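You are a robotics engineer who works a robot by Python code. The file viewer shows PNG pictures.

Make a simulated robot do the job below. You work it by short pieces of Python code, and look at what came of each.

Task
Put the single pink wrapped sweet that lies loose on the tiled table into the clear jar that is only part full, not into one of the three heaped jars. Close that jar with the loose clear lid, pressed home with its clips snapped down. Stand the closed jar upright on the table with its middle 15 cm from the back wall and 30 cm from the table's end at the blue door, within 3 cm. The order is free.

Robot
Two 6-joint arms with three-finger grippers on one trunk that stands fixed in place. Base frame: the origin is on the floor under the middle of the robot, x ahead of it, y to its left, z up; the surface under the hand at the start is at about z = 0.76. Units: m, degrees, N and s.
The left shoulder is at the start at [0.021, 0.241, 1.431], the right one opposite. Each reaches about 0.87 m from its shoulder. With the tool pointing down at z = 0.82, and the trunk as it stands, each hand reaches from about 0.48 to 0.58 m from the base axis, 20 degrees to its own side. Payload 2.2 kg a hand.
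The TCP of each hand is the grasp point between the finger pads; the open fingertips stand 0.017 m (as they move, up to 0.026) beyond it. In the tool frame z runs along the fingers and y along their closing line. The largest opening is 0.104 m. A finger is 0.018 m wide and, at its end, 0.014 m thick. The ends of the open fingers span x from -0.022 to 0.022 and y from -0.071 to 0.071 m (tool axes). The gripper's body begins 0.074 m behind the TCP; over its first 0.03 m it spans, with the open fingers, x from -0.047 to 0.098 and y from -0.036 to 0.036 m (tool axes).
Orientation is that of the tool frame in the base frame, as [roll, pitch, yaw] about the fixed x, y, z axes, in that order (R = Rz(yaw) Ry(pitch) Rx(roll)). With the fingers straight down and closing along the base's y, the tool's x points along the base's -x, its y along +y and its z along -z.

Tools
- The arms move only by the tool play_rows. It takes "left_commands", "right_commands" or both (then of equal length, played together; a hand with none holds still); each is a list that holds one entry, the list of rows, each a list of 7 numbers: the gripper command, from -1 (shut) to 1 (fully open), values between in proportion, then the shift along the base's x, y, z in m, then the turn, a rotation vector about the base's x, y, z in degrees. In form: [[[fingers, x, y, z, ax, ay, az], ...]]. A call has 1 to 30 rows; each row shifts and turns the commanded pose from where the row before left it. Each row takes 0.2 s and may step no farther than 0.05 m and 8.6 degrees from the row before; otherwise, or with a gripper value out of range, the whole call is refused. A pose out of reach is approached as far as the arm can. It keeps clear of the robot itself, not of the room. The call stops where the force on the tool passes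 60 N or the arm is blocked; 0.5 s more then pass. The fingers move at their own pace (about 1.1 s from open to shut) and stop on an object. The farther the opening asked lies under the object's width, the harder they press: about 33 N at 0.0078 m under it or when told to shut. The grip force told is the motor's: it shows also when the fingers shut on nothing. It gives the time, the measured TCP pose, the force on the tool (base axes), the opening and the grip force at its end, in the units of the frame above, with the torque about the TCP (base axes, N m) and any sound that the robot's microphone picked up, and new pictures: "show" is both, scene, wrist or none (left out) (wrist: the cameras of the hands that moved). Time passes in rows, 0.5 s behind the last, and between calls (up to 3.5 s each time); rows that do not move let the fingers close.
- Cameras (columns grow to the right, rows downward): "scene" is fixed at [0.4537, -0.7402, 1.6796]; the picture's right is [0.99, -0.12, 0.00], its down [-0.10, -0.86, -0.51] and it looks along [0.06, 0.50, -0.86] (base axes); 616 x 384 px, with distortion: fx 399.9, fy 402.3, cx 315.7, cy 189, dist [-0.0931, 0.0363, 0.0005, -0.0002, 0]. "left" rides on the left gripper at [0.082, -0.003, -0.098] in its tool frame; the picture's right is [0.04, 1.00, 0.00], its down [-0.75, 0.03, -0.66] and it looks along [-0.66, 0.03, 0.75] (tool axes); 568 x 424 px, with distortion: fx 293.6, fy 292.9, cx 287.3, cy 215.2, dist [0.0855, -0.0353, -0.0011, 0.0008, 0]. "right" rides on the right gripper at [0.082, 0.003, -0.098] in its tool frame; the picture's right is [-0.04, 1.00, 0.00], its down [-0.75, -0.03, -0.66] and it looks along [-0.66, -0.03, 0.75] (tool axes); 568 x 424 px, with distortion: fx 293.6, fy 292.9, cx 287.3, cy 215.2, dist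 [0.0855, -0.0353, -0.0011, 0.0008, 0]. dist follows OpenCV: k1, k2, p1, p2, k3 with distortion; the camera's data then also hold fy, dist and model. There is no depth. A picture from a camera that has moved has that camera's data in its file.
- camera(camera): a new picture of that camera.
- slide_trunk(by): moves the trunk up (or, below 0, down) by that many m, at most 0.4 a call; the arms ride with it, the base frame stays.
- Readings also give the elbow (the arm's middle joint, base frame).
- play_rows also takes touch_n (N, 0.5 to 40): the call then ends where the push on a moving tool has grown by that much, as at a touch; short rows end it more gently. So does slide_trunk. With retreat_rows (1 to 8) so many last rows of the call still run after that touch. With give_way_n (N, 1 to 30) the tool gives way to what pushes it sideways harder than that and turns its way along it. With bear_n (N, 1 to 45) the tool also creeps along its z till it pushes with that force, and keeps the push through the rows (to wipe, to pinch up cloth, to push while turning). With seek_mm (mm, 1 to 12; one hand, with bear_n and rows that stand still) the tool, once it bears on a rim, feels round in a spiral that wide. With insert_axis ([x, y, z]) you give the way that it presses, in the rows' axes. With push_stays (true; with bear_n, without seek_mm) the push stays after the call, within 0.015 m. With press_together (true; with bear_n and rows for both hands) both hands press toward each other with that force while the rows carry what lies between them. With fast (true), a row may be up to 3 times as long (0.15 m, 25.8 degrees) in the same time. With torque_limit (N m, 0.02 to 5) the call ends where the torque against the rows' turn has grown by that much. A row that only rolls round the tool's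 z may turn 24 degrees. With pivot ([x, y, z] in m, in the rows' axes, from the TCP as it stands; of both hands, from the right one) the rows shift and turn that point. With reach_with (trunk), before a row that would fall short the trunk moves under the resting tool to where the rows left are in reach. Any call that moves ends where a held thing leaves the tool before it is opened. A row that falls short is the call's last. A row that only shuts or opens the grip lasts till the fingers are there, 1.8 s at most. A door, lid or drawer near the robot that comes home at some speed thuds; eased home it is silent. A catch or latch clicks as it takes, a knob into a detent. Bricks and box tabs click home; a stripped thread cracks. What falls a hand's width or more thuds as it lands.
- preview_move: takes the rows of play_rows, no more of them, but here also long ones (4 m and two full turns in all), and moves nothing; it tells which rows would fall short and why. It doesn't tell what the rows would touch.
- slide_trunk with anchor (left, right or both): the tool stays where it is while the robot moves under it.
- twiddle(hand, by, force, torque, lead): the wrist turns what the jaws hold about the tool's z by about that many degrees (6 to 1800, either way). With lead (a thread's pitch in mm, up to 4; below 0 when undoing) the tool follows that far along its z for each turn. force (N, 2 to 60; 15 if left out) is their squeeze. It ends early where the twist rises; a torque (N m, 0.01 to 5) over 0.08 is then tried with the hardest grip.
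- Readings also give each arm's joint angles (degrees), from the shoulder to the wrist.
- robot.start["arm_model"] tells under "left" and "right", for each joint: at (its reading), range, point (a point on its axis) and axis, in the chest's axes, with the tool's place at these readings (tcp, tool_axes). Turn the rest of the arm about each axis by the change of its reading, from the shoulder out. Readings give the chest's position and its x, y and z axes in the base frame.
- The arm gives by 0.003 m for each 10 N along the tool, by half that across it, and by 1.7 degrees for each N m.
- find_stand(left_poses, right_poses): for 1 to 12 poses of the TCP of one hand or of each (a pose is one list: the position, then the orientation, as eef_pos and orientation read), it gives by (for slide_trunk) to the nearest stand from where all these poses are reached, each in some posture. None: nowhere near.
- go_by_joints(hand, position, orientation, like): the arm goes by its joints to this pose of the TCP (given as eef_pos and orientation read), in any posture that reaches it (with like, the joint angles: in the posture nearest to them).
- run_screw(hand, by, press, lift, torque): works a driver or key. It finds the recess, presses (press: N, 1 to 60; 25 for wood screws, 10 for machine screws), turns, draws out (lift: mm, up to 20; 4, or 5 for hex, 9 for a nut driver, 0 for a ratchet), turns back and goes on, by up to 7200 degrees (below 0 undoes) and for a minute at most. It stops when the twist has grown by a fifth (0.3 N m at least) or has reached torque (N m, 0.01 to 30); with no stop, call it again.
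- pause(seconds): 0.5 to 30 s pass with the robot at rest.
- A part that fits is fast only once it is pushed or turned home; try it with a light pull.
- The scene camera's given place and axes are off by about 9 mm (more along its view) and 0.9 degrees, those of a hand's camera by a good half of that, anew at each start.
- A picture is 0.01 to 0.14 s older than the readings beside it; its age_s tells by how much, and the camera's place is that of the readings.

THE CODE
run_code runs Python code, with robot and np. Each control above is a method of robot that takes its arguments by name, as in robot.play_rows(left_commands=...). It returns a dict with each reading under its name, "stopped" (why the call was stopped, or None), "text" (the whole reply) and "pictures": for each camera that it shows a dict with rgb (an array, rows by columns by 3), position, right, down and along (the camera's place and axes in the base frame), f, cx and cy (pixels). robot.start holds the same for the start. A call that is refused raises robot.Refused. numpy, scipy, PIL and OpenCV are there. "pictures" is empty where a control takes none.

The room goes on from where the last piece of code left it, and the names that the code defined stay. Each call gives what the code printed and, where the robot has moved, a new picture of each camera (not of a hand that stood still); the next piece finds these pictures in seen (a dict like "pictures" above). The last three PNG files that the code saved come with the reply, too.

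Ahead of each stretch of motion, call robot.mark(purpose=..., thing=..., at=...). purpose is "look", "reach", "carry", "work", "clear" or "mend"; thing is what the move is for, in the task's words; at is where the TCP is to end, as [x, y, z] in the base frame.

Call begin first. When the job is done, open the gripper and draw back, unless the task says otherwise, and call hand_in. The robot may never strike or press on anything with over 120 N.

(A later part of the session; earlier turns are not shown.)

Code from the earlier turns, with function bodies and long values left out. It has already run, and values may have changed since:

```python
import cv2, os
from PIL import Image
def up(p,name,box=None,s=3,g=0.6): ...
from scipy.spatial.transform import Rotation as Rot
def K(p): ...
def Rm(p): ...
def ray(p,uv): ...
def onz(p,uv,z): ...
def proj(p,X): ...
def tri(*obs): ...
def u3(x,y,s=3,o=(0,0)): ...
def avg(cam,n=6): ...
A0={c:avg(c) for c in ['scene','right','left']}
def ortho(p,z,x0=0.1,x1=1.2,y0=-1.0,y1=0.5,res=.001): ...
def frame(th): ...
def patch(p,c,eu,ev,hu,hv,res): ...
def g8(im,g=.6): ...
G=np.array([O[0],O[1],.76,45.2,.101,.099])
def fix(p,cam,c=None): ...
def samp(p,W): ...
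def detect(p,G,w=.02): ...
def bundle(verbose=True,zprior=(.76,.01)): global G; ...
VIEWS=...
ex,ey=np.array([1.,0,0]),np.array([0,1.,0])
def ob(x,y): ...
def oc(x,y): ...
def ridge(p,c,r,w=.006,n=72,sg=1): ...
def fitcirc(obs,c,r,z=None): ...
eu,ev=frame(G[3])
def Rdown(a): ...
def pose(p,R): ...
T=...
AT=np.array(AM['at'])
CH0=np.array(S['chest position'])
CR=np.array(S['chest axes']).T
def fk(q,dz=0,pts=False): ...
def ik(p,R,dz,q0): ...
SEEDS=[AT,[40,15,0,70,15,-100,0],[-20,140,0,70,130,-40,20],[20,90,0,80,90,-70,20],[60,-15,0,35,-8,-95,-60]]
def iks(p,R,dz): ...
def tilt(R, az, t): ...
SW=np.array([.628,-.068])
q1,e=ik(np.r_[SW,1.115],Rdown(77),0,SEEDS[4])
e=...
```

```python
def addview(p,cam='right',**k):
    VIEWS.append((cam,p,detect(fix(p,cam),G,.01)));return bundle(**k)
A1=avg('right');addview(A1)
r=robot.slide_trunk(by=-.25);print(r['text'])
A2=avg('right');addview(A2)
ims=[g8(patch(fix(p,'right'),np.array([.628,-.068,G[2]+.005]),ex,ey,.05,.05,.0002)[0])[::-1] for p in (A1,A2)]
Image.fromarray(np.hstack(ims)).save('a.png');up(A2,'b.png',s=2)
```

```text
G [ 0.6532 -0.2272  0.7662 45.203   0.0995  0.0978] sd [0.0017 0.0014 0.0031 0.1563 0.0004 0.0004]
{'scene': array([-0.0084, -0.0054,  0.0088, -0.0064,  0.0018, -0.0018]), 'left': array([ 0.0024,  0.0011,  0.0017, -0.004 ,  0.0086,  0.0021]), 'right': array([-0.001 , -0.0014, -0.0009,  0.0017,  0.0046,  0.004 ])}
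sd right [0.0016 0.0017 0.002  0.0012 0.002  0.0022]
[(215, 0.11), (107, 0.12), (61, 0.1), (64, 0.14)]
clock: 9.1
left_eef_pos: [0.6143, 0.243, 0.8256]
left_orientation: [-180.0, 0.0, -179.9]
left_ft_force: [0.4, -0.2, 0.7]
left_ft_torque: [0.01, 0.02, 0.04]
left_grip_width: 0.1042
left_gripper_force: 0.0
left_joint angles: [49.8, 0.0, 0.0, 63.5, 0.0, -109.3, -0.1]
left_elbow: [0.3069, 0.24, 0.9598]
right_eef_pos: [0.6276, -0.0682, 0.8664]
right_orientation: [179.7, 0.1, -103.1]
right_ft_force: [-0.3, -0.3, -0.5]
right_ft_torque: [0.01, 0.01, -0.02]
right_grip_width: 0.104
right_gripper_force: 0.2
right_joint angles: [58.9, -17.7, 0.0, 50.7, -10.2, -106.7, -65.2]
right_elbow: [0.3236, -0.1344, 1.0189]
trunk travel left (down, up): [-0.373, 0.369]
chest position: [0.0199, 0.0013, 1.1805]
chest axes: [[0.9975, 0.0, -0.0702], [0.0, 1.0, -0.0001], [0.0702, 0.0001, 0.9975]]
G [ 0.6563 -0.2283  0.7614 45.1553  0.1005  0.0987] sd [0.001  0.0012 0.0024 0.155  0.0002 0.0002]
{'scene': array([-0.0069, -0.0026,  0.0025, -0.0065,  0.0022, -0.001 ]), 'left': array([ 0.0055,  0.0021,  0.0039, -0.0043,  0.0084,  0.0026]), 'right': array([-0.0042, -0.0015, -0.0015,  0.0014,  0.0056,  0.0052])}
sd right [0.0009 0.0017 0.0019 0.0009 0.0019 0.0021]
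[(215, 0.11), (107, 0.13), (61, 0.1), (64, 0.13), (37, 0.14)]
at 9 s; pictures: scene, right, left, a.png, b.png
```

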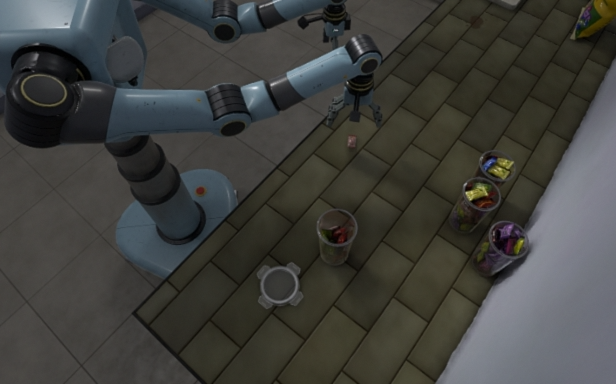

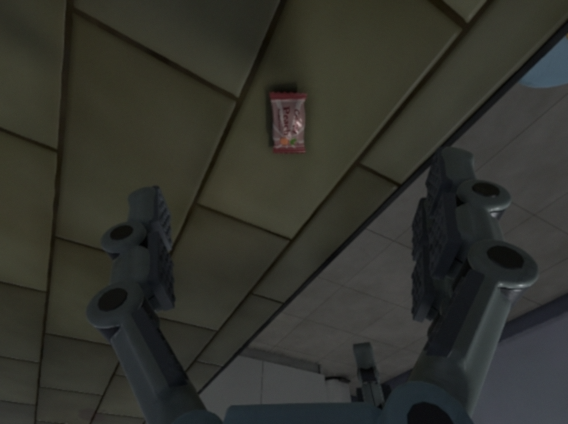

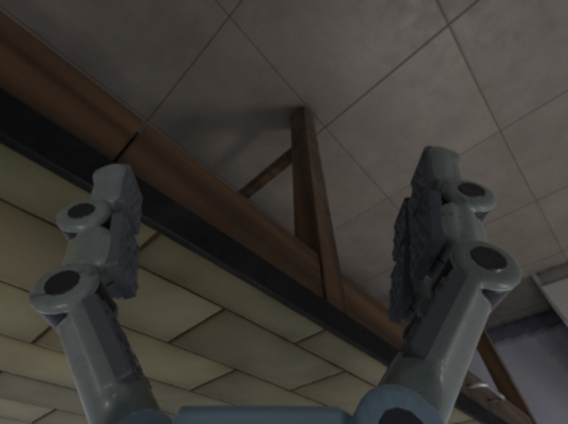

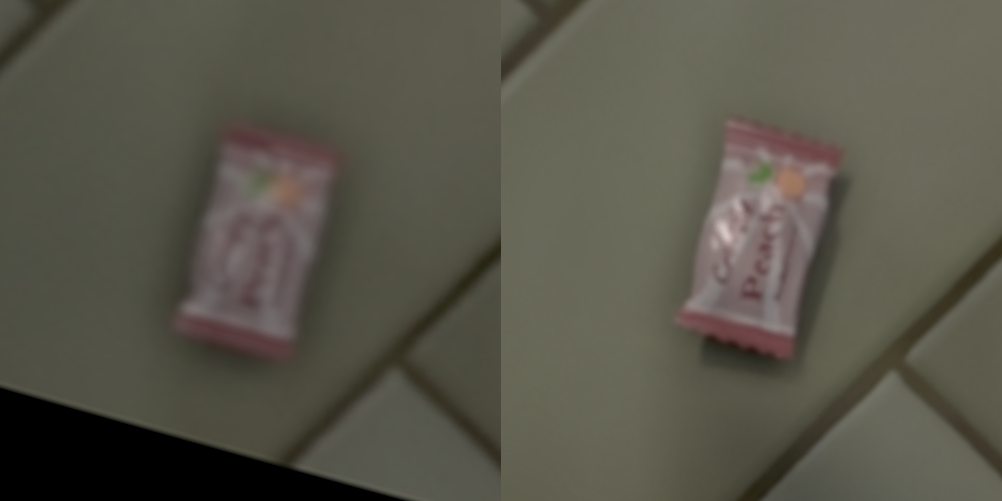

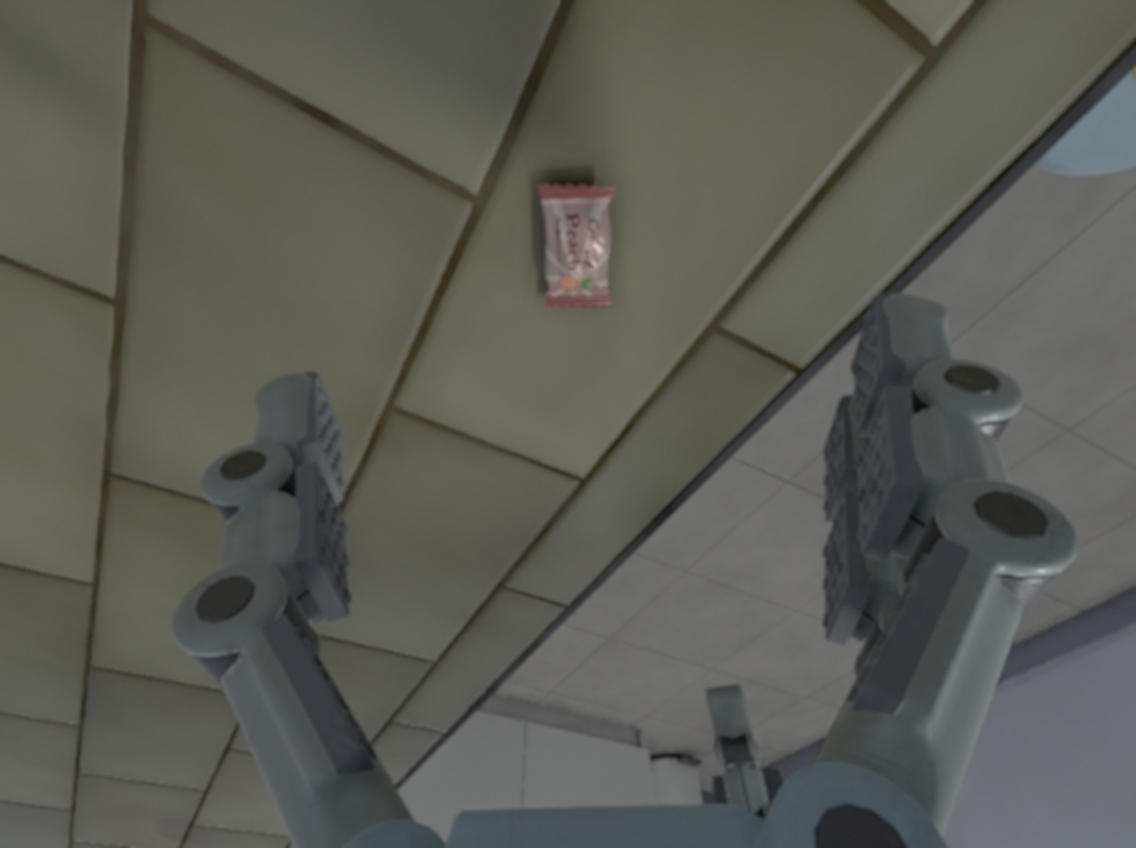

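```python
last=r
def cur(): return np.array(last['right_eef_pos']),Rot.from_euler('xyz',last['right_orientation'],degrees=True)
def gw(w): return float(np.clip(w/.104*2-1,-1,1))
def seg(p0,R0,p1,R1,g,step=.03,ang=7.5,n=None):
    d=np.array(p1)-p0;w=(R1*R0.inv()).as_rotvec(degrees=True)
    n=n or max(1,int(np.ceil(max(np.linalg.norm(d)/step,np.linalg.norm(w)/ang))))
    return [[float(v) for v in (g,*(d/n),*(w/n))] for i in range(n)]
def path(wps):
    p,R=cur();rows=[]
    for w in wps:
        R1=R if w[1] is None else w[1]
        rows+=seg(p,R,w[0],R1,w[2],*w[3:]);p,R=np.array(w[0]),R1
    return rows
def show(r): print('\n'.join(l for l in r['text'].split('\n') if not l.startswith(('left','chest','trunk','right_elbow'))),'| stopped:',r['stopped'],'\n')
def play(rows,**k):
    global last
    last=robot.play_rows(right_commands=[rows],**k);show(last);return last
SW=np.array([.630,-.0655])
robot.mark(purpose='reach',thing='pink wrapped sweet',at=[.630,-.0655,.788])
play(path([([*SW,.797],Rdown(77),gw(.046),.018)]))
play([[gw(.046),0,0,-.002,0,0,0]]*7,touch_n=2.5)
```

```text
clock: 10.5
right_eef_pos: [0.6308, -0.0657, 0.7963]
right_orientation: [-179.7, 0.0, -103.2]
right_ft_force: [0.1, -0.9, 0.3]
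right_ft_torque: [-0.03, 0.0, 0.03]
right_grip_width: 0.046
right_gripper_force: 0.1
right_joint angles: [57.4, -17.0, 0.0, 40.9, -10.1, -95.0, -64.0]
right joints allow a turn about the tool's z of: [230.0, -100.0] | stopped: None 

clock: 12.6
right_eef_pos: [0.632, -0.0656, 0.7857]
right_orientation: [-179.7, -0.1, -103.2]
right_ft_force: [0.6, 0.7, 1.9]
right_ft_torque: [-0.03, 0.06, 0.02]
right_grip_width: 0.046
right_gripper_force: 0.2
right_joint angles: [57.7, -16.7, 0.0, 38.5, -9.9, -93.1, -63.8]
right joints allow a turn about the tool's z of: [230.0, -100.0]
stopped in row 7 (right hand): the force on the tool changed by as much as was asked; the commanded pose now lies on the row's line, as far along as the tool got | stopped: stopped in row 7 (right hand): the force on the tool changed by as much as was asked; the commanded pose now lies on the row's line, as far along as the tool got
at 13 s; pictures: scene, right
```

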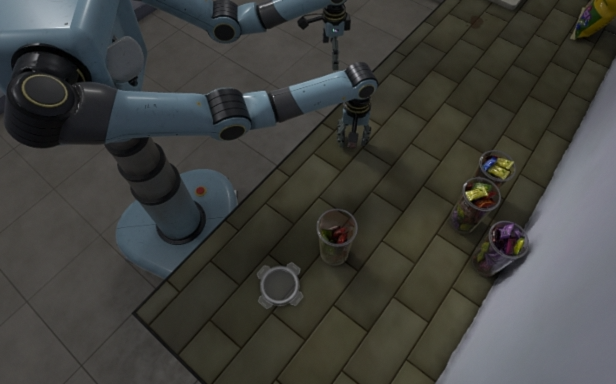

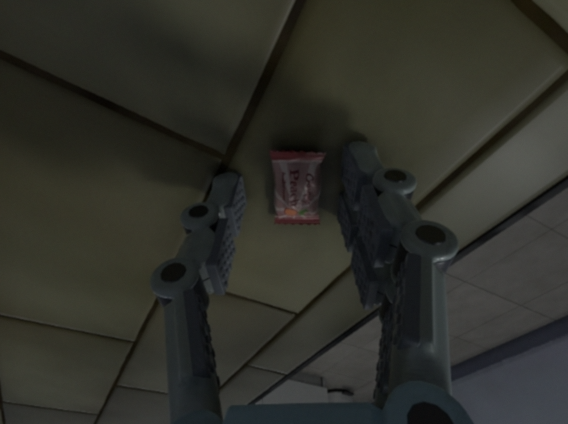

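```python
A3=avg('right',3)
play([[gw(.017),-.0015,0,.0018,0,0,0]]+[[gw(.017),0,0,0,0,0,0]]*3)
```

```text
clock: 13.7
right_eef_pos: [0.6292, -0.0667, 0.7863]
right_orientation: [-180.0, 0.0, -103.1]
right_ft_force: [-0.1, -0.6, 0.6]
right_mean force: [0.14, -0.11, -0.07]
right_ft_torque: [-0.02, 0.02, -0.02]
right_grip_width: 0.0243
right_gripper_force: 25.9
right_joint angles: [57.2, -16.8, 0.0, 39.8, -10.0, -93.9, -64.0]
right joints allow a turn about the tool's z of: [230.0, -100.0] | stopped: None
at 14 s; pictures: scene, right
```

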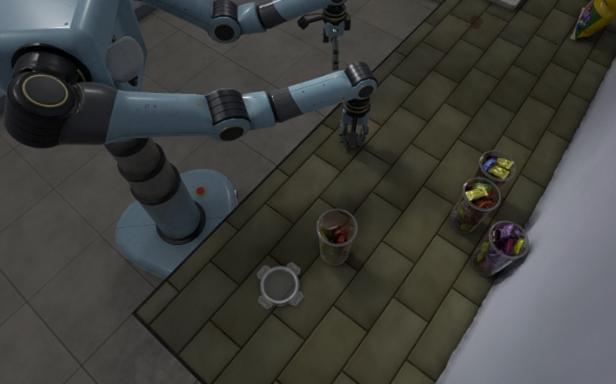

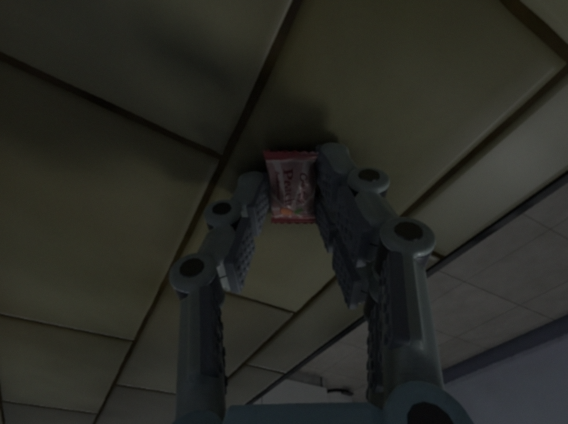

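```python
ZP=(.7605,.001)
bundle(zprior=ZP)
sc,rc=[fix(A0[c],c) for c in ['scene','right']]
F={}
for n,c,r_ in [('rim',[.535,-.386,.905],.042),('lid',[.40,-.455,.772],.040)]:
    c=np.array(c)
    for it in range(3):
        x,e=fitcirc([(p,ridge(p,c,r_,.008)) for p in (sc,rc)],c,r_);c,r_=x[:3],x[3]
    print(n,x,e);F[n]=x
J=F['rim'][:2]
robot.mark(purpose='carry',thing='pink wrapped sweet',at=[float(J[0]),float(J[1]),.925])
last=robot.slide_trunk(by=.18);print(last['text'])
rows=path([([*J,.97],Rdown(0),gw(.017),.028)])
print(robot.preview_move(right_commands=[rows])['text'])
if last['stopped'] is None and last['right_grip_width']>.021 and last['right_eef_pos'][2]>.96: play(rows)
```

```text
G [ 0.6564 -0.2283  0.7606 45.1572  0.1005  0.0987] sd [0.001  0.0012 0.0009 0.1549 0.0002 0.0002]
{'scene': array([-0.0069, -0.0023,  0.003 , -0.0065,  0.0022, -0.001 ]), 'left': array([ 0.0055,  0.0018,  0.0045, -0.0042,  0.0084,  0.0026]), 'right': array([-0.0043, -0.0019, -0.001 ,  0.0014,  0.0056,  0.0052])}
sd right [0.0009 0.0011 0.0011 0.0009 0.0019 0.0021]
[(215, 0.11), (107, 0.14), (61, 0.1), (64, 0.13), (37, 0.14)]
rim [ 0.5344 -0.3863  0.9057  0.0416] 0.3740163676276519
lid [ 0.3968 -0.455   0.7707  0.0401] 0.2222114715771037
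clock: 15.3
left_eef_pos: [0.6173, 0.2422, 0.8912]
left_orientation: [179.9, -0.2, 179.8]
left_ft_force: [-0.6, 0.5, 0.0]
left_ft_torque: [-0.03, 0.03, -0.01]
left_grip_width: 0.1042
left_gripper_force: 0.0
left_joint angles: [50.3, 0.0, 0.0, 61.2, 0.0, -109.2, -0.1]
left_elbow: [0.3091, 0.2394, 1.0317]
right_eef_pos: [0.6316, -0.0669, 0.8541]
right_orientation: [179.9, 0.0, -103.1]
right_ft_force: [0.7, 0.6, 0.4]
right_ft_torque: [-0.02, 0.02, 0.01]
right_grip_width: 0.0158
right_gripper_force: 0.1
right_joint angles: [58.1, -16.5, 0.0, 36.8, -9.3, -93.5, -63.6]
right_elbow: [0.3217, -0.1449, 1.0775]
trunk travel left (down, up): [-0.433, 0.309]
chest position: [0.0149, 0.0005, 1.2382]
chest axes: [[0.999, 0.0, -0.0446], [0.0, 1.0, -0.0003], [0.0446, 0.0003, 0.999]]
stopped: the held thing left the tool; the commanded pose is now the measured one
right hand would fall short: row 6, 7, 8, 9, 10, 11, 12, 13 (row 6: joint 5 at its end (1 is at the shoulder); short by 0.005 m and 1.0 degrees; the last pose is in reach with the trunk moved by 0.1 m; with reach_with the robot looks for a place from which the rows are in reach)
at 16 s; pictures: scene, right, left
```

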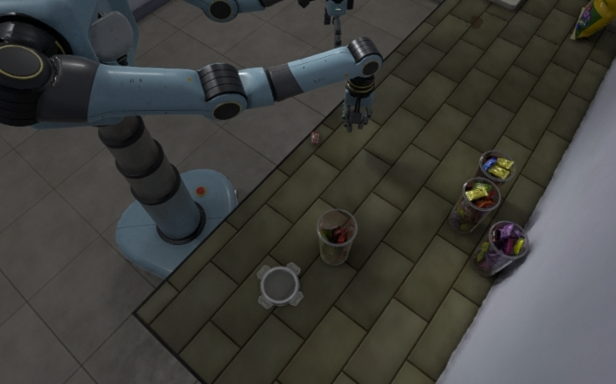

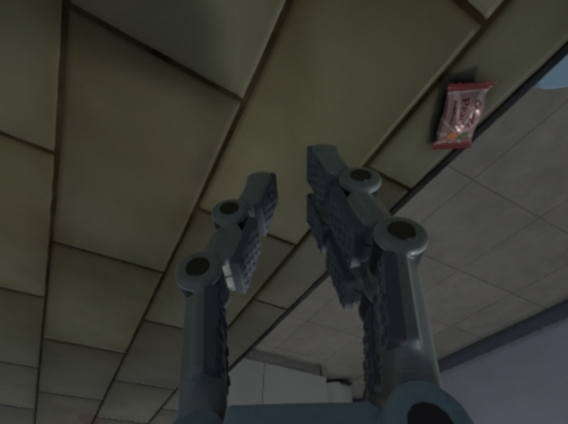

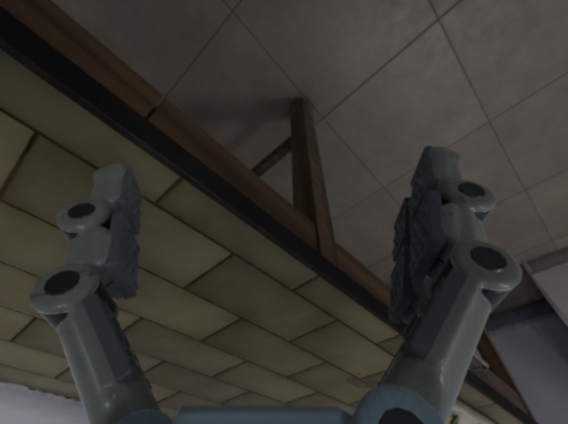

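```python
A4=avg('right');S4=avg('scene');addview(A4,zprior=ZP)
up(A4,'a.png',(170,50,530,320),4,.5)
up(A3,'b.png',(150,110,450,320),5,.45)
c=onz(fix(A4,'right'),(462,117),G[2]+.006);print(c,onz(fix(S4,'scene'),(314,138),G[2]+.006))
ims=[g8(patch(fix(p,cam),c,ex,ey,.06,.06,.0002)[0],.5)[::-1] for p,cam in ((A4,'right'),(S4,'scene'))]
Image.fromarray(np.hstack(ims)).save('c.png')
```

```text
G [ 0.6548 -0.2278  0.7609 45.1956  0.1002  0.0984] sd [0.0009 0.0012 0.0009 0.1549 0.0002 0.0002]
{'scene': array([-0.0077, -0.0025,  0.0064, -0.0065,  0.0019, -0.0016]), 'left': array([ 0.0045,  0.0002,  0.0043, -0.0037,  0.0088,  0.0024]), 'right': array([-0.004 , -0.0027,  0.0002,  0.002 ,  0.0068,  0.0056])}
sd right [0.0008 0.001  0.0011 0.0008 0.0019 0.0021]
[(215, 0.12), (107, 0.13), (61, 0.1), (64, 0.14), (37, 0.15), (35, 0.16)]
[ 0.5227 -0.0413  0.7669] [ 0.5236 -0.0444  0.7669]
at 16 s; pictures: a.png, b.png, c.png
```

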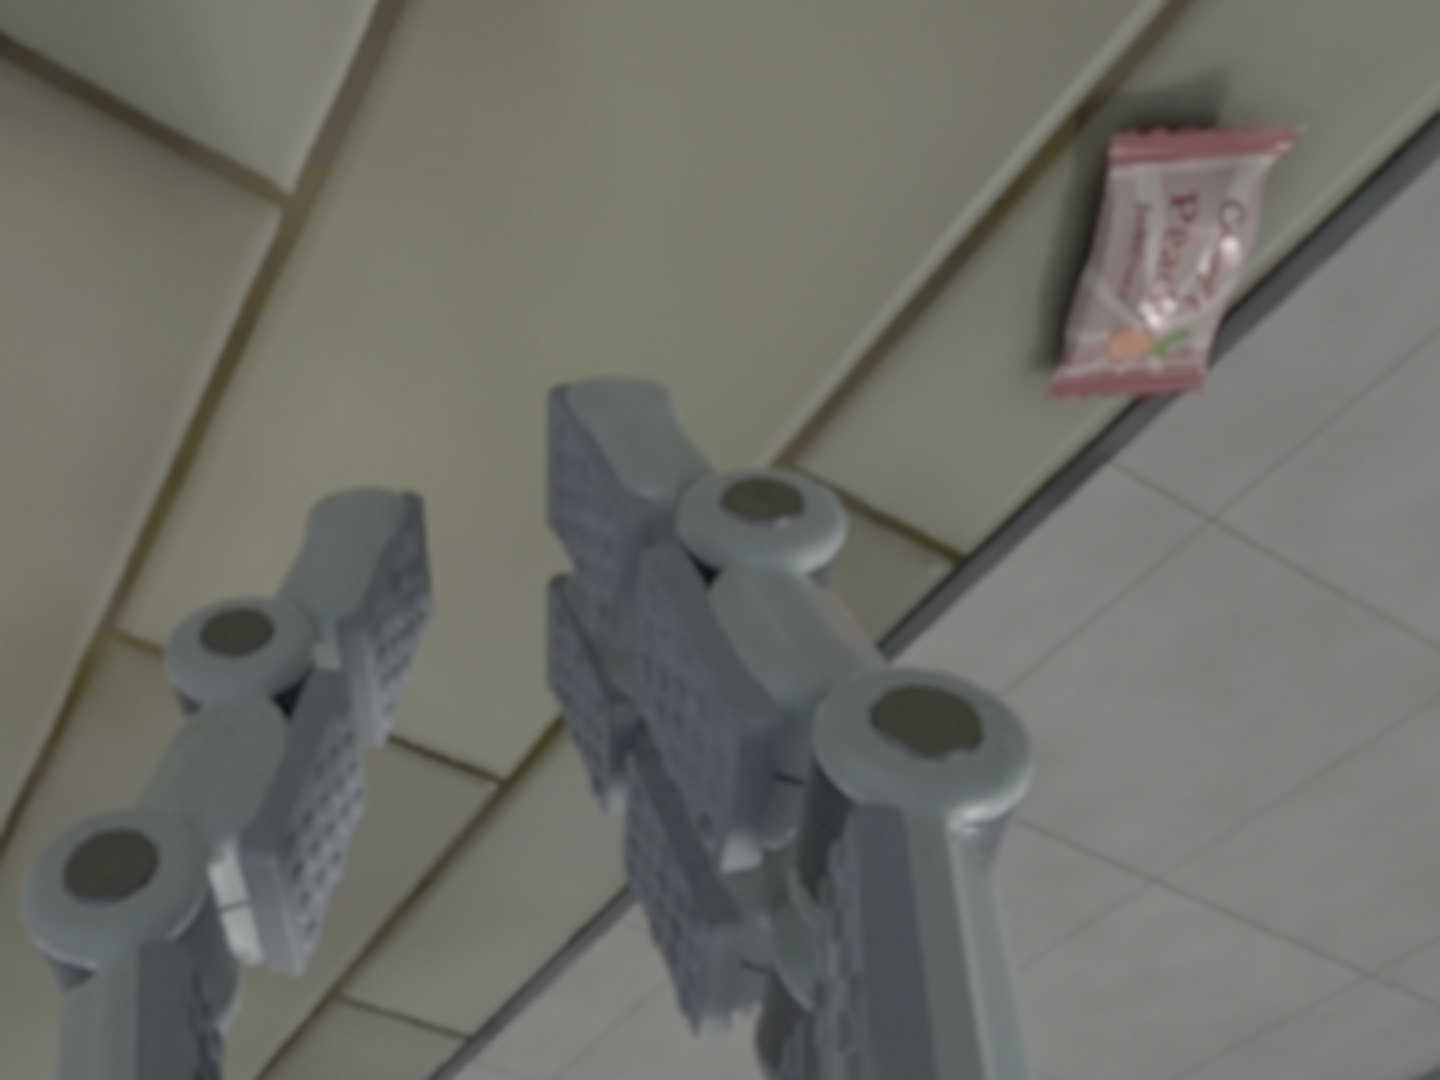

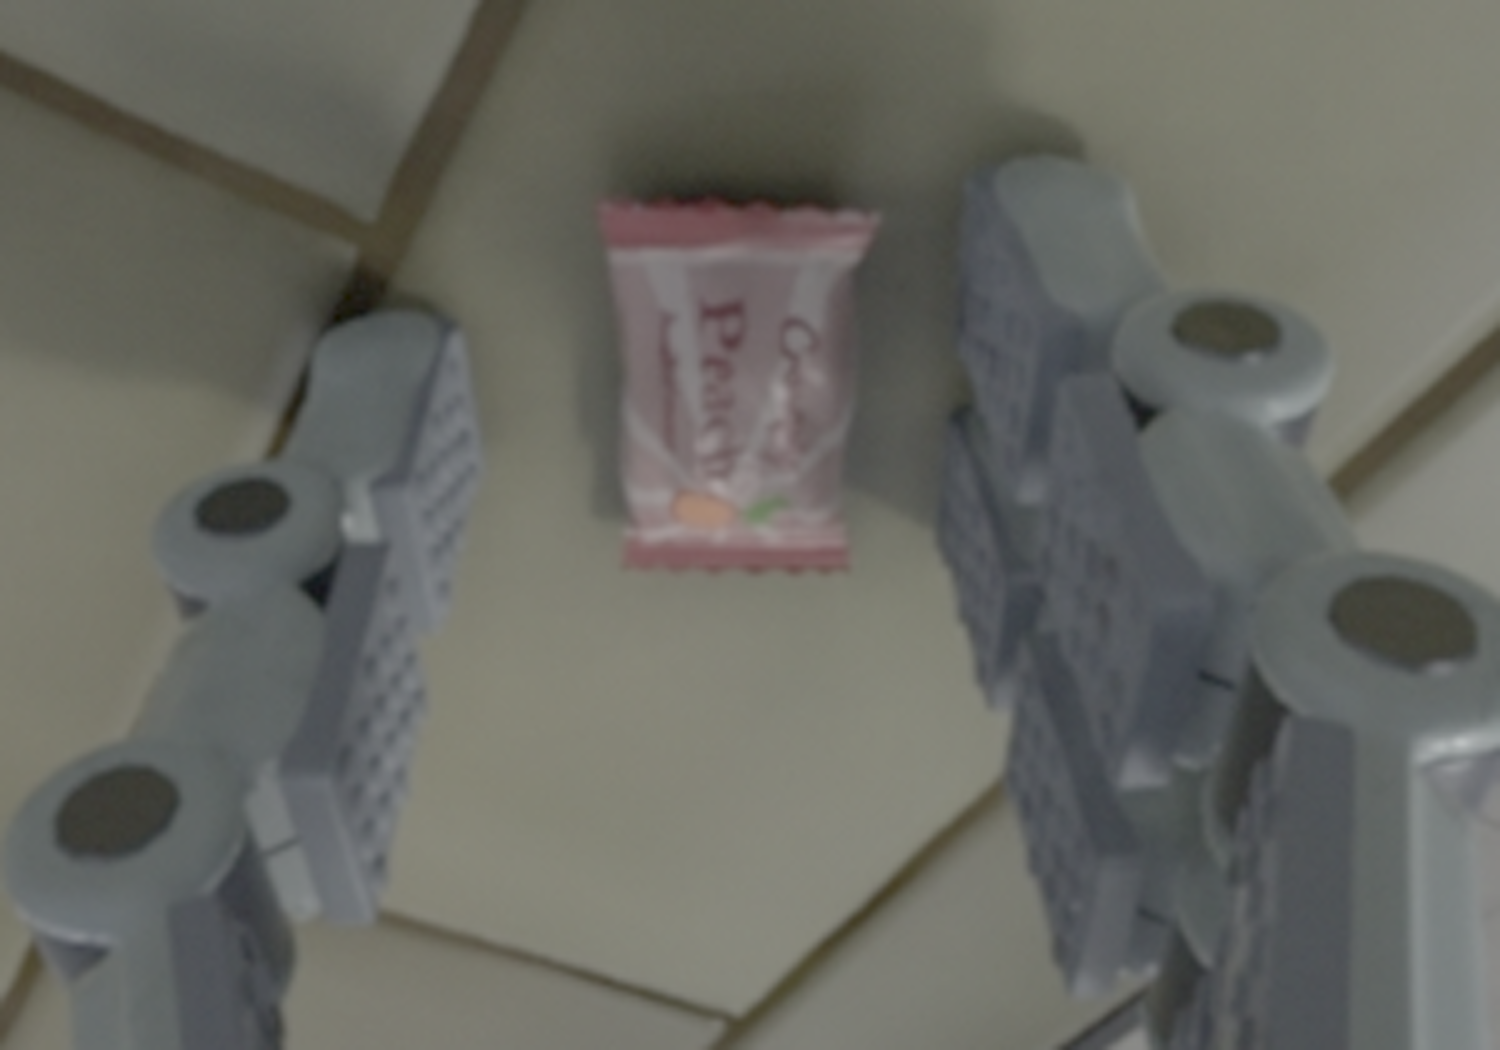

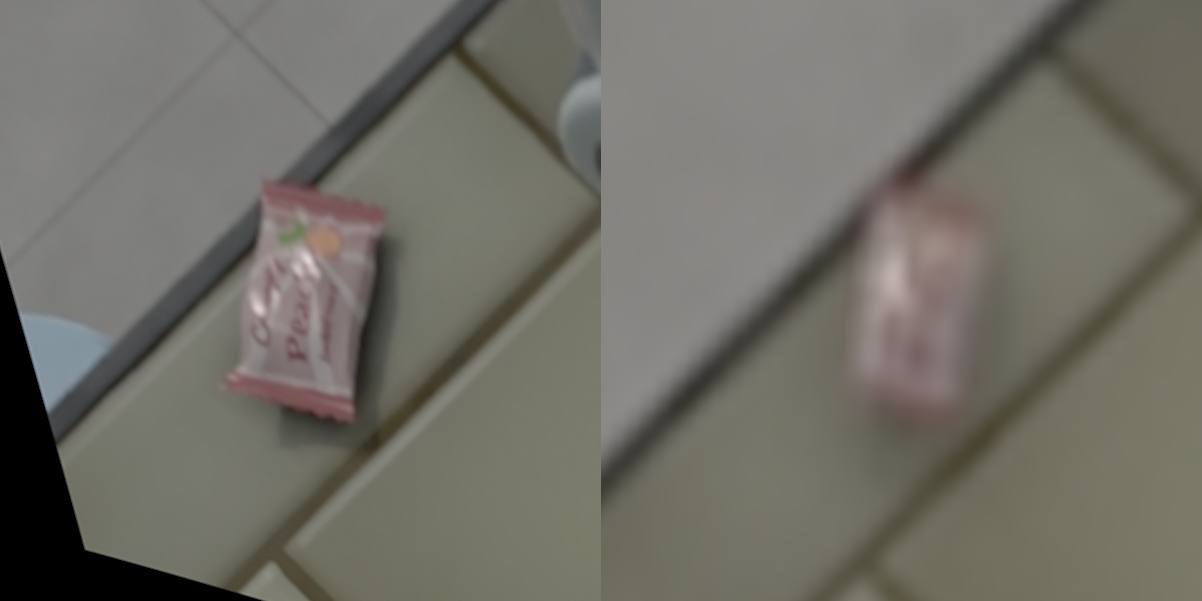

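```python
def o3(x,y): return u3(x,y,5,(150,110))
def o4(x,y): return u3(x,y,4,(170,50))
a2,a3,a4=[fix(p,'right') for p in (A2,A3,A4)]
up(A2,'a.png',(255,75,325,165),14,.5)
ims=[g8(patch(p,np.array([.629,-.0655,.767]),*frame(-13),.03,.035,.0002)[0],.5)[::-1] for p in (fix(A1,'right'),a2,a3,fix(A0['left'],'left'))]+[g8(patch(a4,np.array([.5235,-.0415,.767]),*frame(-11),.03,.035,.0002)[0],.5)[::-1]]
im=cv2.resize(np.hstack(ims),None,fx=1.3,fy=1.3)
Image.fromarray(im).save('b.png')
for a,b in [((538,185),(598,202)),((615,187),(882,212)),((546,306),(624,570)),((612,305),(850,570)),((569,284),(704,510))]:
    print(tri((a2,u3(*a,2)),(a3,o3(*b))))
for b in [(1112,132),(1303,128),(1046,392),(1202,388)]: print(onz(a4,o4(*b),.767))
```

```text
(array([ 0.6354, -0.0892,  0.7641]), [array([0.3, 0. ]), array([-0.4, -0. ])])
(array([ 0.6115, -0.083 ,  0.767 ]), [array([ 0.4, -0.2]), array([-0.7,  0.2])])
(array([ 0.6452, -0.0491,  0.7675]), [array([0.2, 0. ]), array([-0.2,  0. ])])
(array([ 0.622 , -0.0435,  0.7684]), [array([-0.1,  0. ]), array([ 0.1, -0. ])])
(array([ 0.6346, -0.0558,  0.7687]), [array([ 0.1, -0. ]), array([-0.1,  0. ])])
[ 0.5333 -0.066   0.767 ]
[ 0.507  -0.0586  0.767 ]
[ 0.5402 -0.0242  0.767 ]
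[ 0.5152 -0.0175  0.767 ]
at 16 s; pictures: a.png, b.png
```

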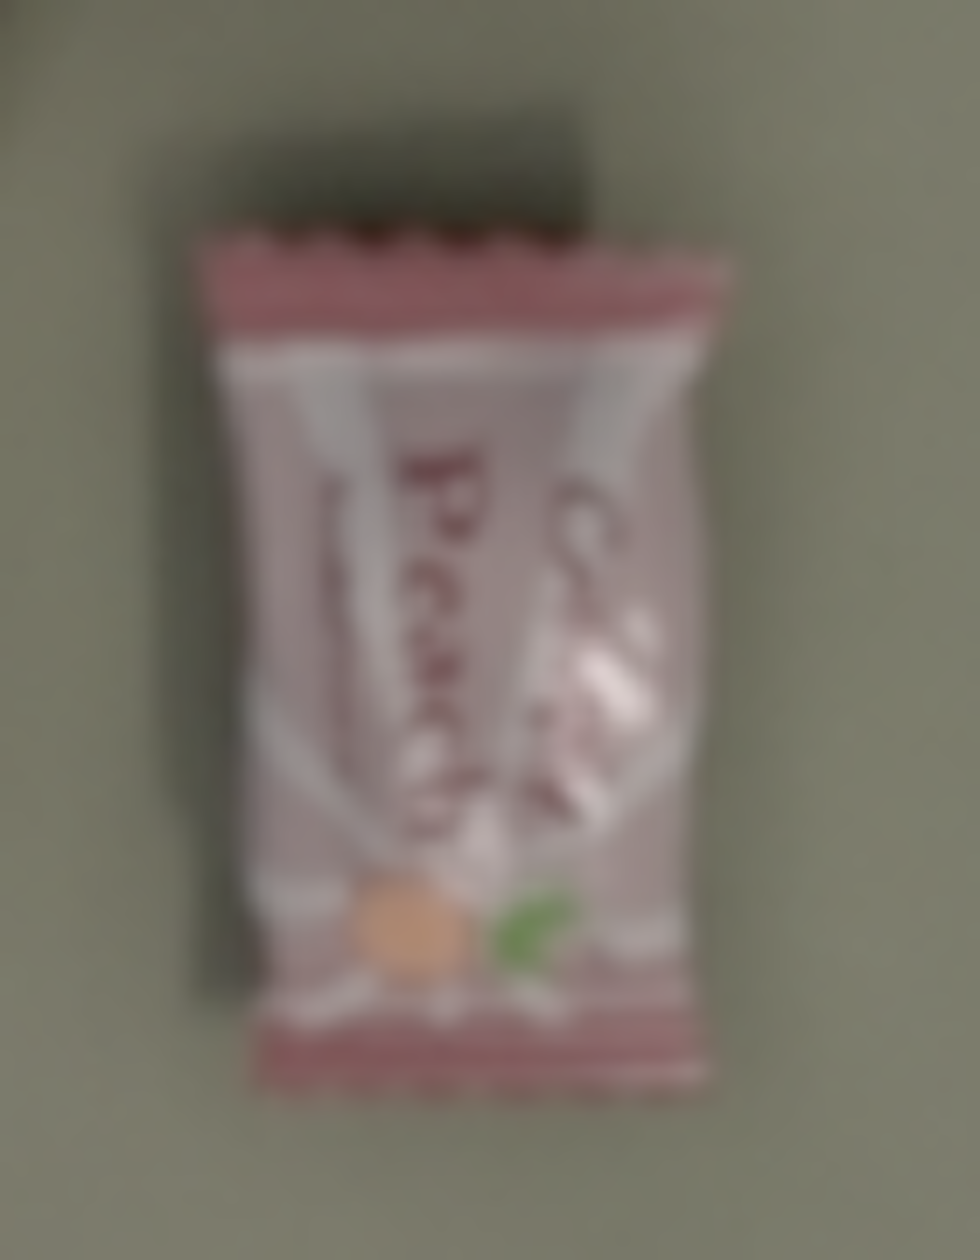

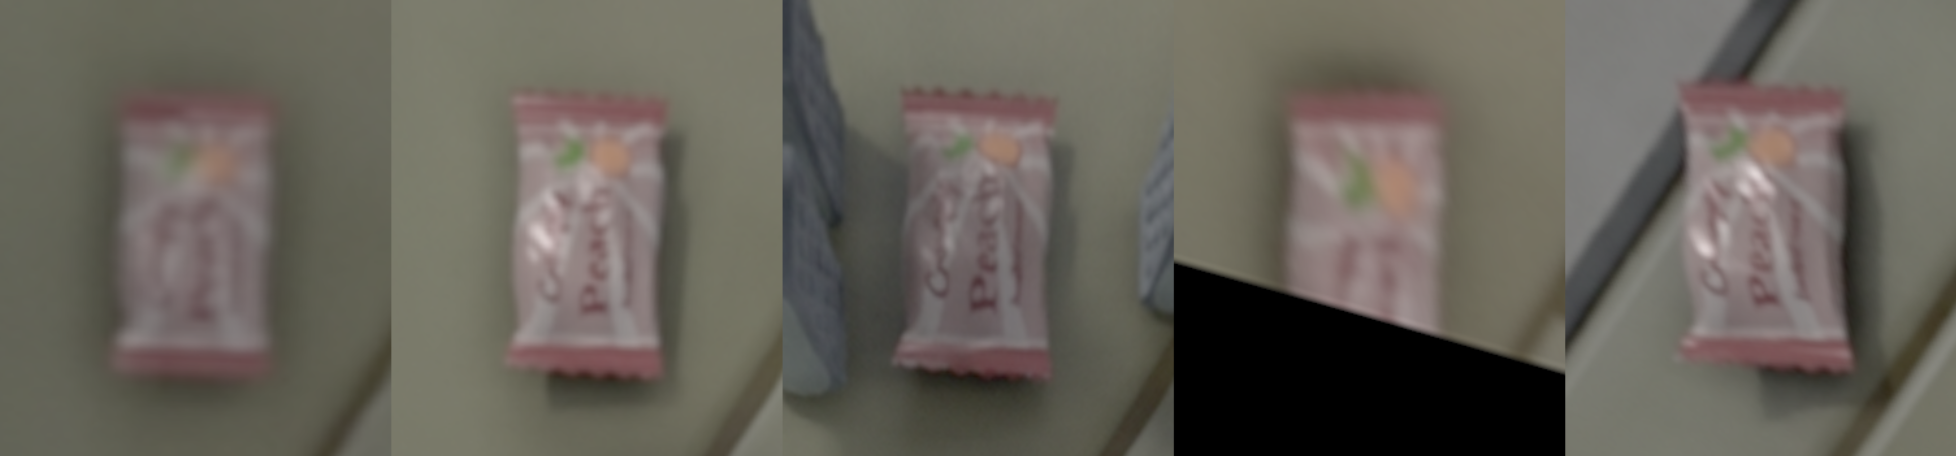

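```python
SW=np.array([.5242,-.0417])
robot.mark(purpose='mend',thing='pink wrapped sweet',at=[.524,-.042,.787])
play(path([([*SW,.825],Rdown(-10),gw(.062),.02)]))
last=robot.slide_trunk(by=.09,anchor='right');print(last['text'])
A5=avg('right');addview(A5,zprior=ZP)
ims=[g8(patch(fix(p,'right'),np.r_[SW,.767],ex,ey,.04,.04,.0001)[0],.5)[::-1] for p in (A4,A5)]
Image.fromarray(np.hstack(ims)).save('a.png')
```

```text
clock: 16.5
right_eef_pos: [0.6163, -0.0617, 0.8526]
right_orientation: [-179.7, 0.0, -114.5]
right_ft_force: [-0.2, 0.3, -0.5]
right_ft_torque: [0.02, 0.02, 0.01]
right_grip_width: 0.0619
right_gripper_force: 0.1
right_joint angles: [53.5, -17.6, 0.0, 44.1, -11.0, -96.3, -53.0]
right hand out of reach, approached as far as the arm can: row 2 (row 2: the arm would meet the robot's body; short by 0.004 m and 3.0 degrees)
right joints allow a turn about the tool's z of: [220.0, -120.0] | stopped: None 

clock: 18.1
left_eef_pos: [0.6158, 0.2417, 0.9591]
left_orientation: [179.9, -0.1, 179.9]
left_ft_force: [0.0, -0.6, -0.7]
left_ft_torque: [0.0, -0.04, 0.0]
left_grip_width: 0.1042
left_gripper_force: 0.1
left_joint angles: [50.3, 0.0, 0.0, 58.8, 0.0, -108.0, -0.1]
left_elbow: [0.3068, 0.2405, 1.104]
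right_eef_pos: [0.6162, -0.0616, 0.8527]
right_orientation: [-179.9, 0.1, -114.3]
right_ft_force: [-0.3, 0.5, 0.5]
right_ft_torque: [0.01, 0.01, 0.05]
right_grip_width: 0.0619
right_gripper_force: 0.0
right_joint angles: [58.8, -15.9, 0.0, 20.5, -8.7, -79.0, -50.4]
right_elbow: [0.3227, -0.1471, 1.1546]
right hand out of reach, approached as far as the arm can: row 1
trunk travel left (down, up): [-0.497, 0.245]
chest position: [0.0059, 0.0001, 1.3048]
chest axes: [[0.9998, 0.0, -0.0209], [0.0, 1.0, 0.0], [0.0209, 0.0, 0.9998]]
G [ 0.6546 -0.2284  0.7609 45.0688  0.1002  0.0984] sd [0.0009 0.0011 0.0009 0.1442 0.0001 0.0001]
{'scene': array([-0.0088, -0.0023,  0.0063, -0.0065,  0.0028,  0.0003]), 'left': array([ 0.0041,  0.0007,  0.0048, -0.004 ,  0.0074,  0.0038]), 'right': array([-0.004 , -0.0033, -0.0003,  0.0021,  0.0059,  0.0074])}
sd right [0.0008 0.001  0.001  0.0007 0.0017 0.002 ]
[(215, 0.12), (107, 0.12), (61, 0.1), (64, 0.13), (37, 0.13), (35, 0.17), (35, 0.14)]
at 18 s; pictures: scene, right, left, a.png
```

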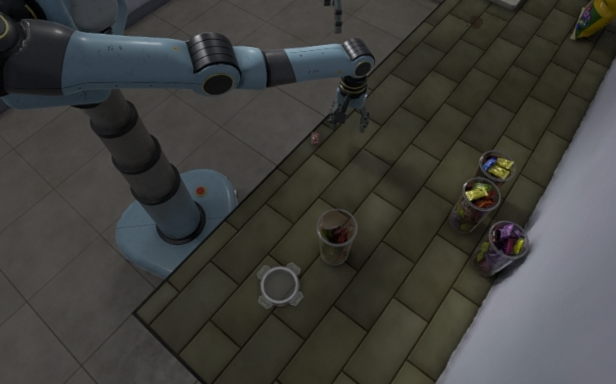

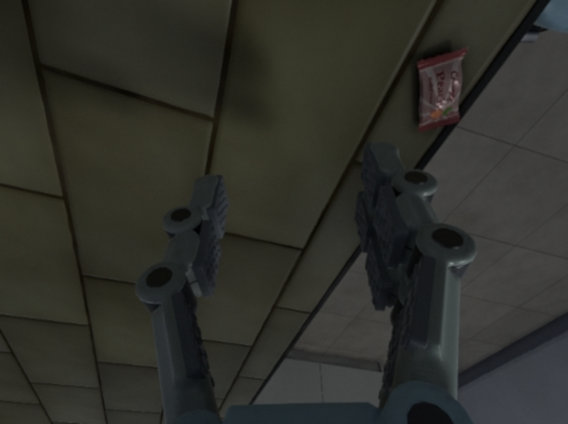

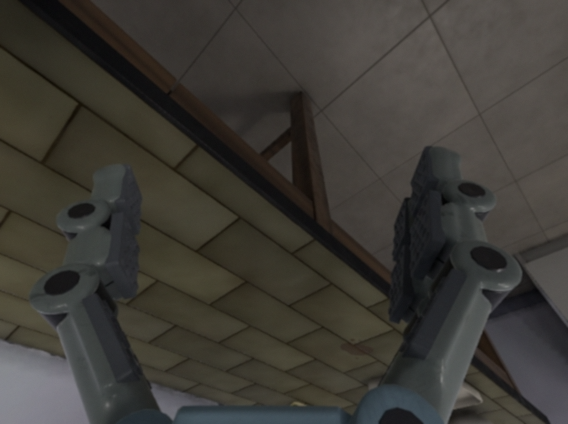

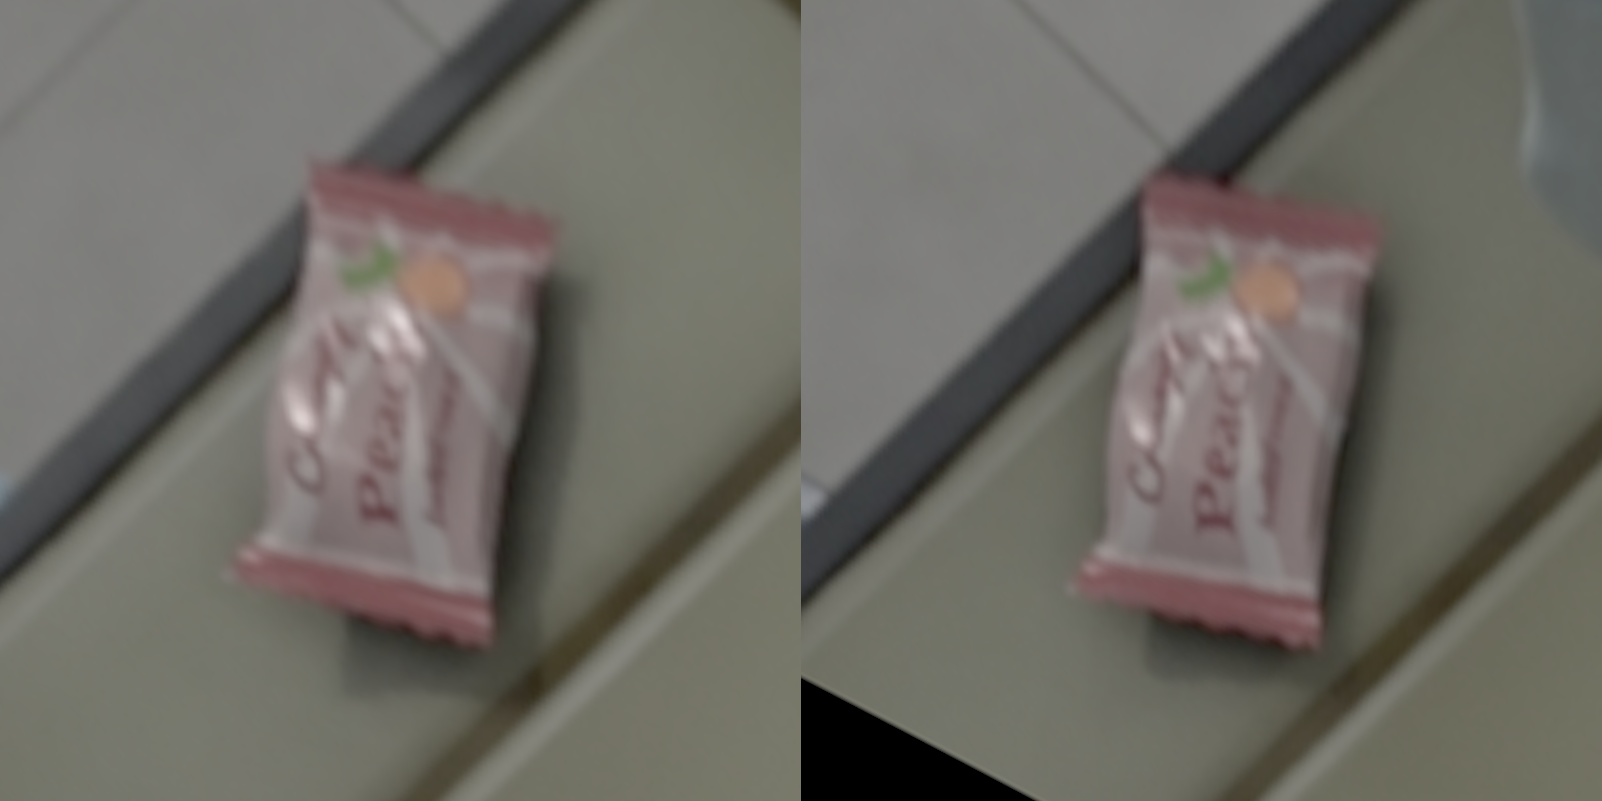

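```python
def setchest(r):
    global CH0,CR
    CH0=np.array(r['chest position']);CR=np.array(r['chest axes']).T
setchest(last)
SW=np.array([.5252,-.0425])
def prev(wps): return robot.preview_move(right_commands=[path(wps)])['text']
for t in (0,2,4,6,8,12):
    R=tilt(Rdown(-10),90,t);p=[*SW,.787]
    print(t,robot.find_stand(right_poses=[pose(p,R)])['text'],[iks(p,R,dz) for dz in (0,.04,.06)])
    print('   ',prev([([.54,-.12,.83],R,0,1,90,1),(p,R,0,1,90,1)]))
```

```text
0 by: None [[([33, -21, 0, 53, -18, -86, 22], 0)], [([36, -19, 0, 41, -16, -78, 25], 0)], [([38, -18, 0, 33, -15, -72, 26], 0)]]
    right hand would fall short: row 1, 2 (row 1: the arm would meet the robot's body; short by 0.053 m and 42.0 degrees; no clear posture reaches the last pose from here; it does with the tool turned by [30.0, -5.0, 0.0] degrees about the base axes; with reach_with the robot looks for a place from which the rows are in reach)
2 by: None [[([32, -20, 0, 54, -15, -86, 22], 0)], [([35, -19, 0, 43, -14, -78, 23], 0)], [([37, -18, 0, 35, -13, -73, 25], 0)]]
    right hand would fall short: row 1, 2 (row 1: the arm would meet the robot's body; short by 0.037 m and 28.0 degrees; no clear posture reaches the last pose from here; it does with the tool turned by [30.0, -5.0, 0.0] degrees about the base axes; with reach_with the robot looks for a place from which the rows are in reach)
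4 by: None [[([32, -19, 0, 55, -13, -87, 21], 0)], [([34, -18, 0, 44, -11, -78, 22], 0)], [([37, -17, 0, 36, -11, -73, 23], 0)]]
    right hand would fall short: row 2 (row 2: the arm would meet the robot's body; short by 0.088 m and 0.0 degrees; no clear posture reaches the last pose from here; it does with the tool turned by [30.0, -5.0, 0.0] degrees about the base axes; with reach_with the robot looks for a place from which the rows are in reach)
6 by: None [[([32, -19, 0, 56, -10, -87, 20], 0)], [([34, -17, 0, 45, -9, -78, 21], 0)], [([36, -17, 0, 38, -8, -73, 22], 0)]]
    right hand would fall short: row 2 (row 2: the arm would meet the robot's body; short by 0.08 m and 0.0 degrees; no clear posture reaches the last pose from here; it does with the tool turned by [30.0, -5.0, -1.0] degrees about the base axes; with reach_with the robot looks for a place from which the rows are in reach)
8 by: None [[([31, -18, 0, 56, -8, -87, 20], 0)], [([34, -17, 0, 46, -6, -78, 20], 0)], [([36, -16, 0, 39, -6, -73, 21], 0)]]
    right hand would fall short: row 2 (row 2: the arm would meet the robot's body; short by 0.072 m and 0.0 degrees; no clear posture reaches the last pose from here; it does with the tool turned by [30.0, -5.0, -1.0] degrees about the base axes; with reach_with the robot looks for a place from which the rows are in reach)
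12 by: None [[([31, -17, 0, 57, -3, -86, 18], 0)], [([33, -15, 0, 47, -1, -78, 18], 0)], [([35, -15, 0, 40, 0, -73, 18], 0)]]
    right hand would fall short: row 2 (row 2: the arm would meet the robot's body; short by 0.055 m and 0.0 degrees; no clear posture reaches the last pose from here; it does with the tool turned by [30.0, -5.0, -1.0] degrees about the base axes; with reach_with the robot looks for a place from which the rows are in reach)
at 18 s; pictures: scene
```

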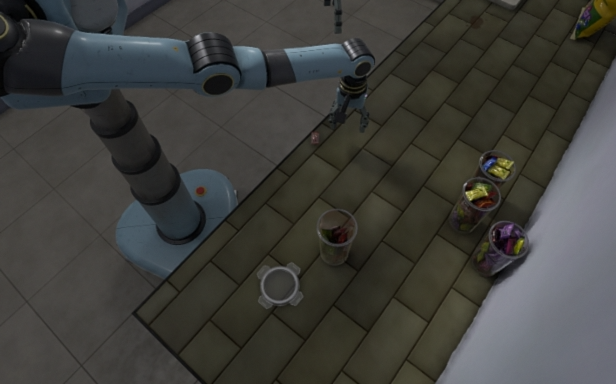

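```python
qc=np.array(last['right_joint angles']);print(fk(qc)[0],cur()[0])
def okq(q):
    qm=np.array(q,float);qm[1]=0
    w=[]
    q0=qc.copy();q0[1]=-5;q0[3]=30
    for qq in (q0,qm,q):
        p,R=fk(qq);w.append((p,Rot.from_matrix(R),0,1,90,2))
    t=prev(w);return 'short' not in t,t
LIM={}
for j1 in (25,35,40,45,50,55,60):
    lo,hi=-23,0
    for k in range(6):
        m=(lo+hi)/2;o,t=okq([j1,m,0,30,-10,-70,0])
        if o: hi=m
        else: lo=m
    LIM[j1]=hi;print(j1,hi,t[:110])
```

```text
[ 0.6152 -0.0628  0.8528] [ 0.6162 -0.0616  0.8527]
25 -10.0625 right hand would fall short: row 6 (row 6: the arm would meet the robot's body; short by 0.003 m and 0.0 degre
35 -12.9375 right hand would fall short: row 6 (row 6: the arm would meet the robot's body; short by 0.006 m and 0.0 degre
40 -14.375 right hand would fall short: row 6 (row 6: the arm would meet the robot's body; short by 0.006 m and 0.0 degre
45 -15.453125 every row is in reach
50 -16.53125 right hand would fall short: row 6 (row 6: the arm would meet the robot's body; short by 0.004 m and 0.0 degre
55 -17.609375 every row is in reach
60 -18.6875 right hand would fall short: row 6 (row 6: the arm would meet the robot's body; short by 0.009 m and 1.0 degre
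at 18 s; pictures: scene
```

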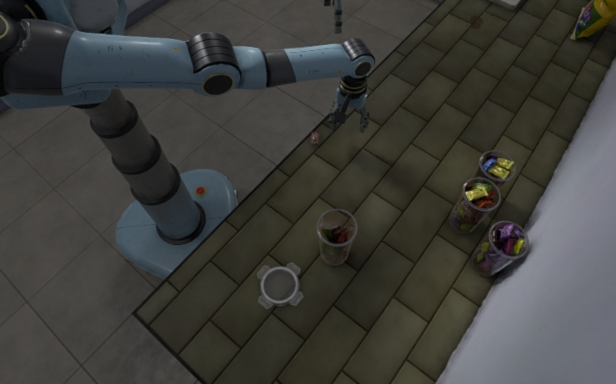

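```python
def lim(j1): return np.interp(j1,list(LIM),list(LIM.values()))
def chest_at(z):
    global CH0,CR
    zs=[1.1805,1.2382,1.3048,1.37,1.4314]
    x=np.interp(z,zs,[.0199,.0149,.0059,.002,.0016]);s=np.interp(z,zs,[.0702,.0446,.0209,.007,.0035])
    CH0=np.array([x,0.001,z]);CR=Rot.from_rotvec([0,s,0]).as_matrix()
for j4 in (16,22):
  for az in (80,100,120,145,170):
    for t in (4,6,8,10,12,15,20,25):
        R=tilt(Rdown(-10),az,t);lo,hi=1.2,1.46
        for k in range(8):
            m=(lo+hi)/2;chest_at(m);q,e=ik(np.r_[SW,.787],R,0,[40,-15,0,35,-10,-70,20])
            if q[3]>j4 and e<.5: lo=m
            else: hi=m
        if q[1]>lim(q[0]): print(j4,az,t,round(m,3),q.round(1),round(q[1]-lim(q[0]),2));break
setchest(last)
for j4 in (12,14,16,18,20): print(j4,okq([50,-12,0,j4,-10,-70,0]))
```

```text
16 80 8 1.398 [ 43.2 -14.9   0.   16.7  -3.9 -57.9  22. ] 0.17
16 100 8 1.386 [ 45.5 -14.9   0.   15.   -2.7 -61.1  22. ] 0.71
16 120 8 1.372 [ 47.3 -15.2   0.   14.6  -3.  -65.1  22.7] 0.79
16 145 8 1.355 [ 49.1 -15.9   0.   14.5  -4.9 -69.7  24.5] 0.39
16 170 12 1.321 [ 52.5 -16.8   0.   15.   -5.5 -78.9  25.9] 0.28
22 80 10 1.398 [ 40.7 -14.4   0.   21.5  -1.7 -59.5  19.9] 0.14
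22 100 10 1.382 [ 42.6 -14.4   0.   21.5  -0.7 -64.7  20.1] 0.55
22 120 10 1.364 [ 44.3 -14.8   0.   22.1  -1.2 -70.3  21.1] 0.5
22 145 10 1.343 [ 46.7 -15.8   0.   21.9  -3.7 -75.9  23.2] 0.04
22 170 20 1.27 [ 54.7 -16.5   0.   21.3  -1.6 -93.5  25.1] 0.99
12 (True, 'every row is in reach')
14 (True, 'every row is in reach')
16 (True, 'every row is in reach')
18 (True, 'every row is in reach')
20 (True, 'every row is in reach')
at 18 s; pictures: scene
```

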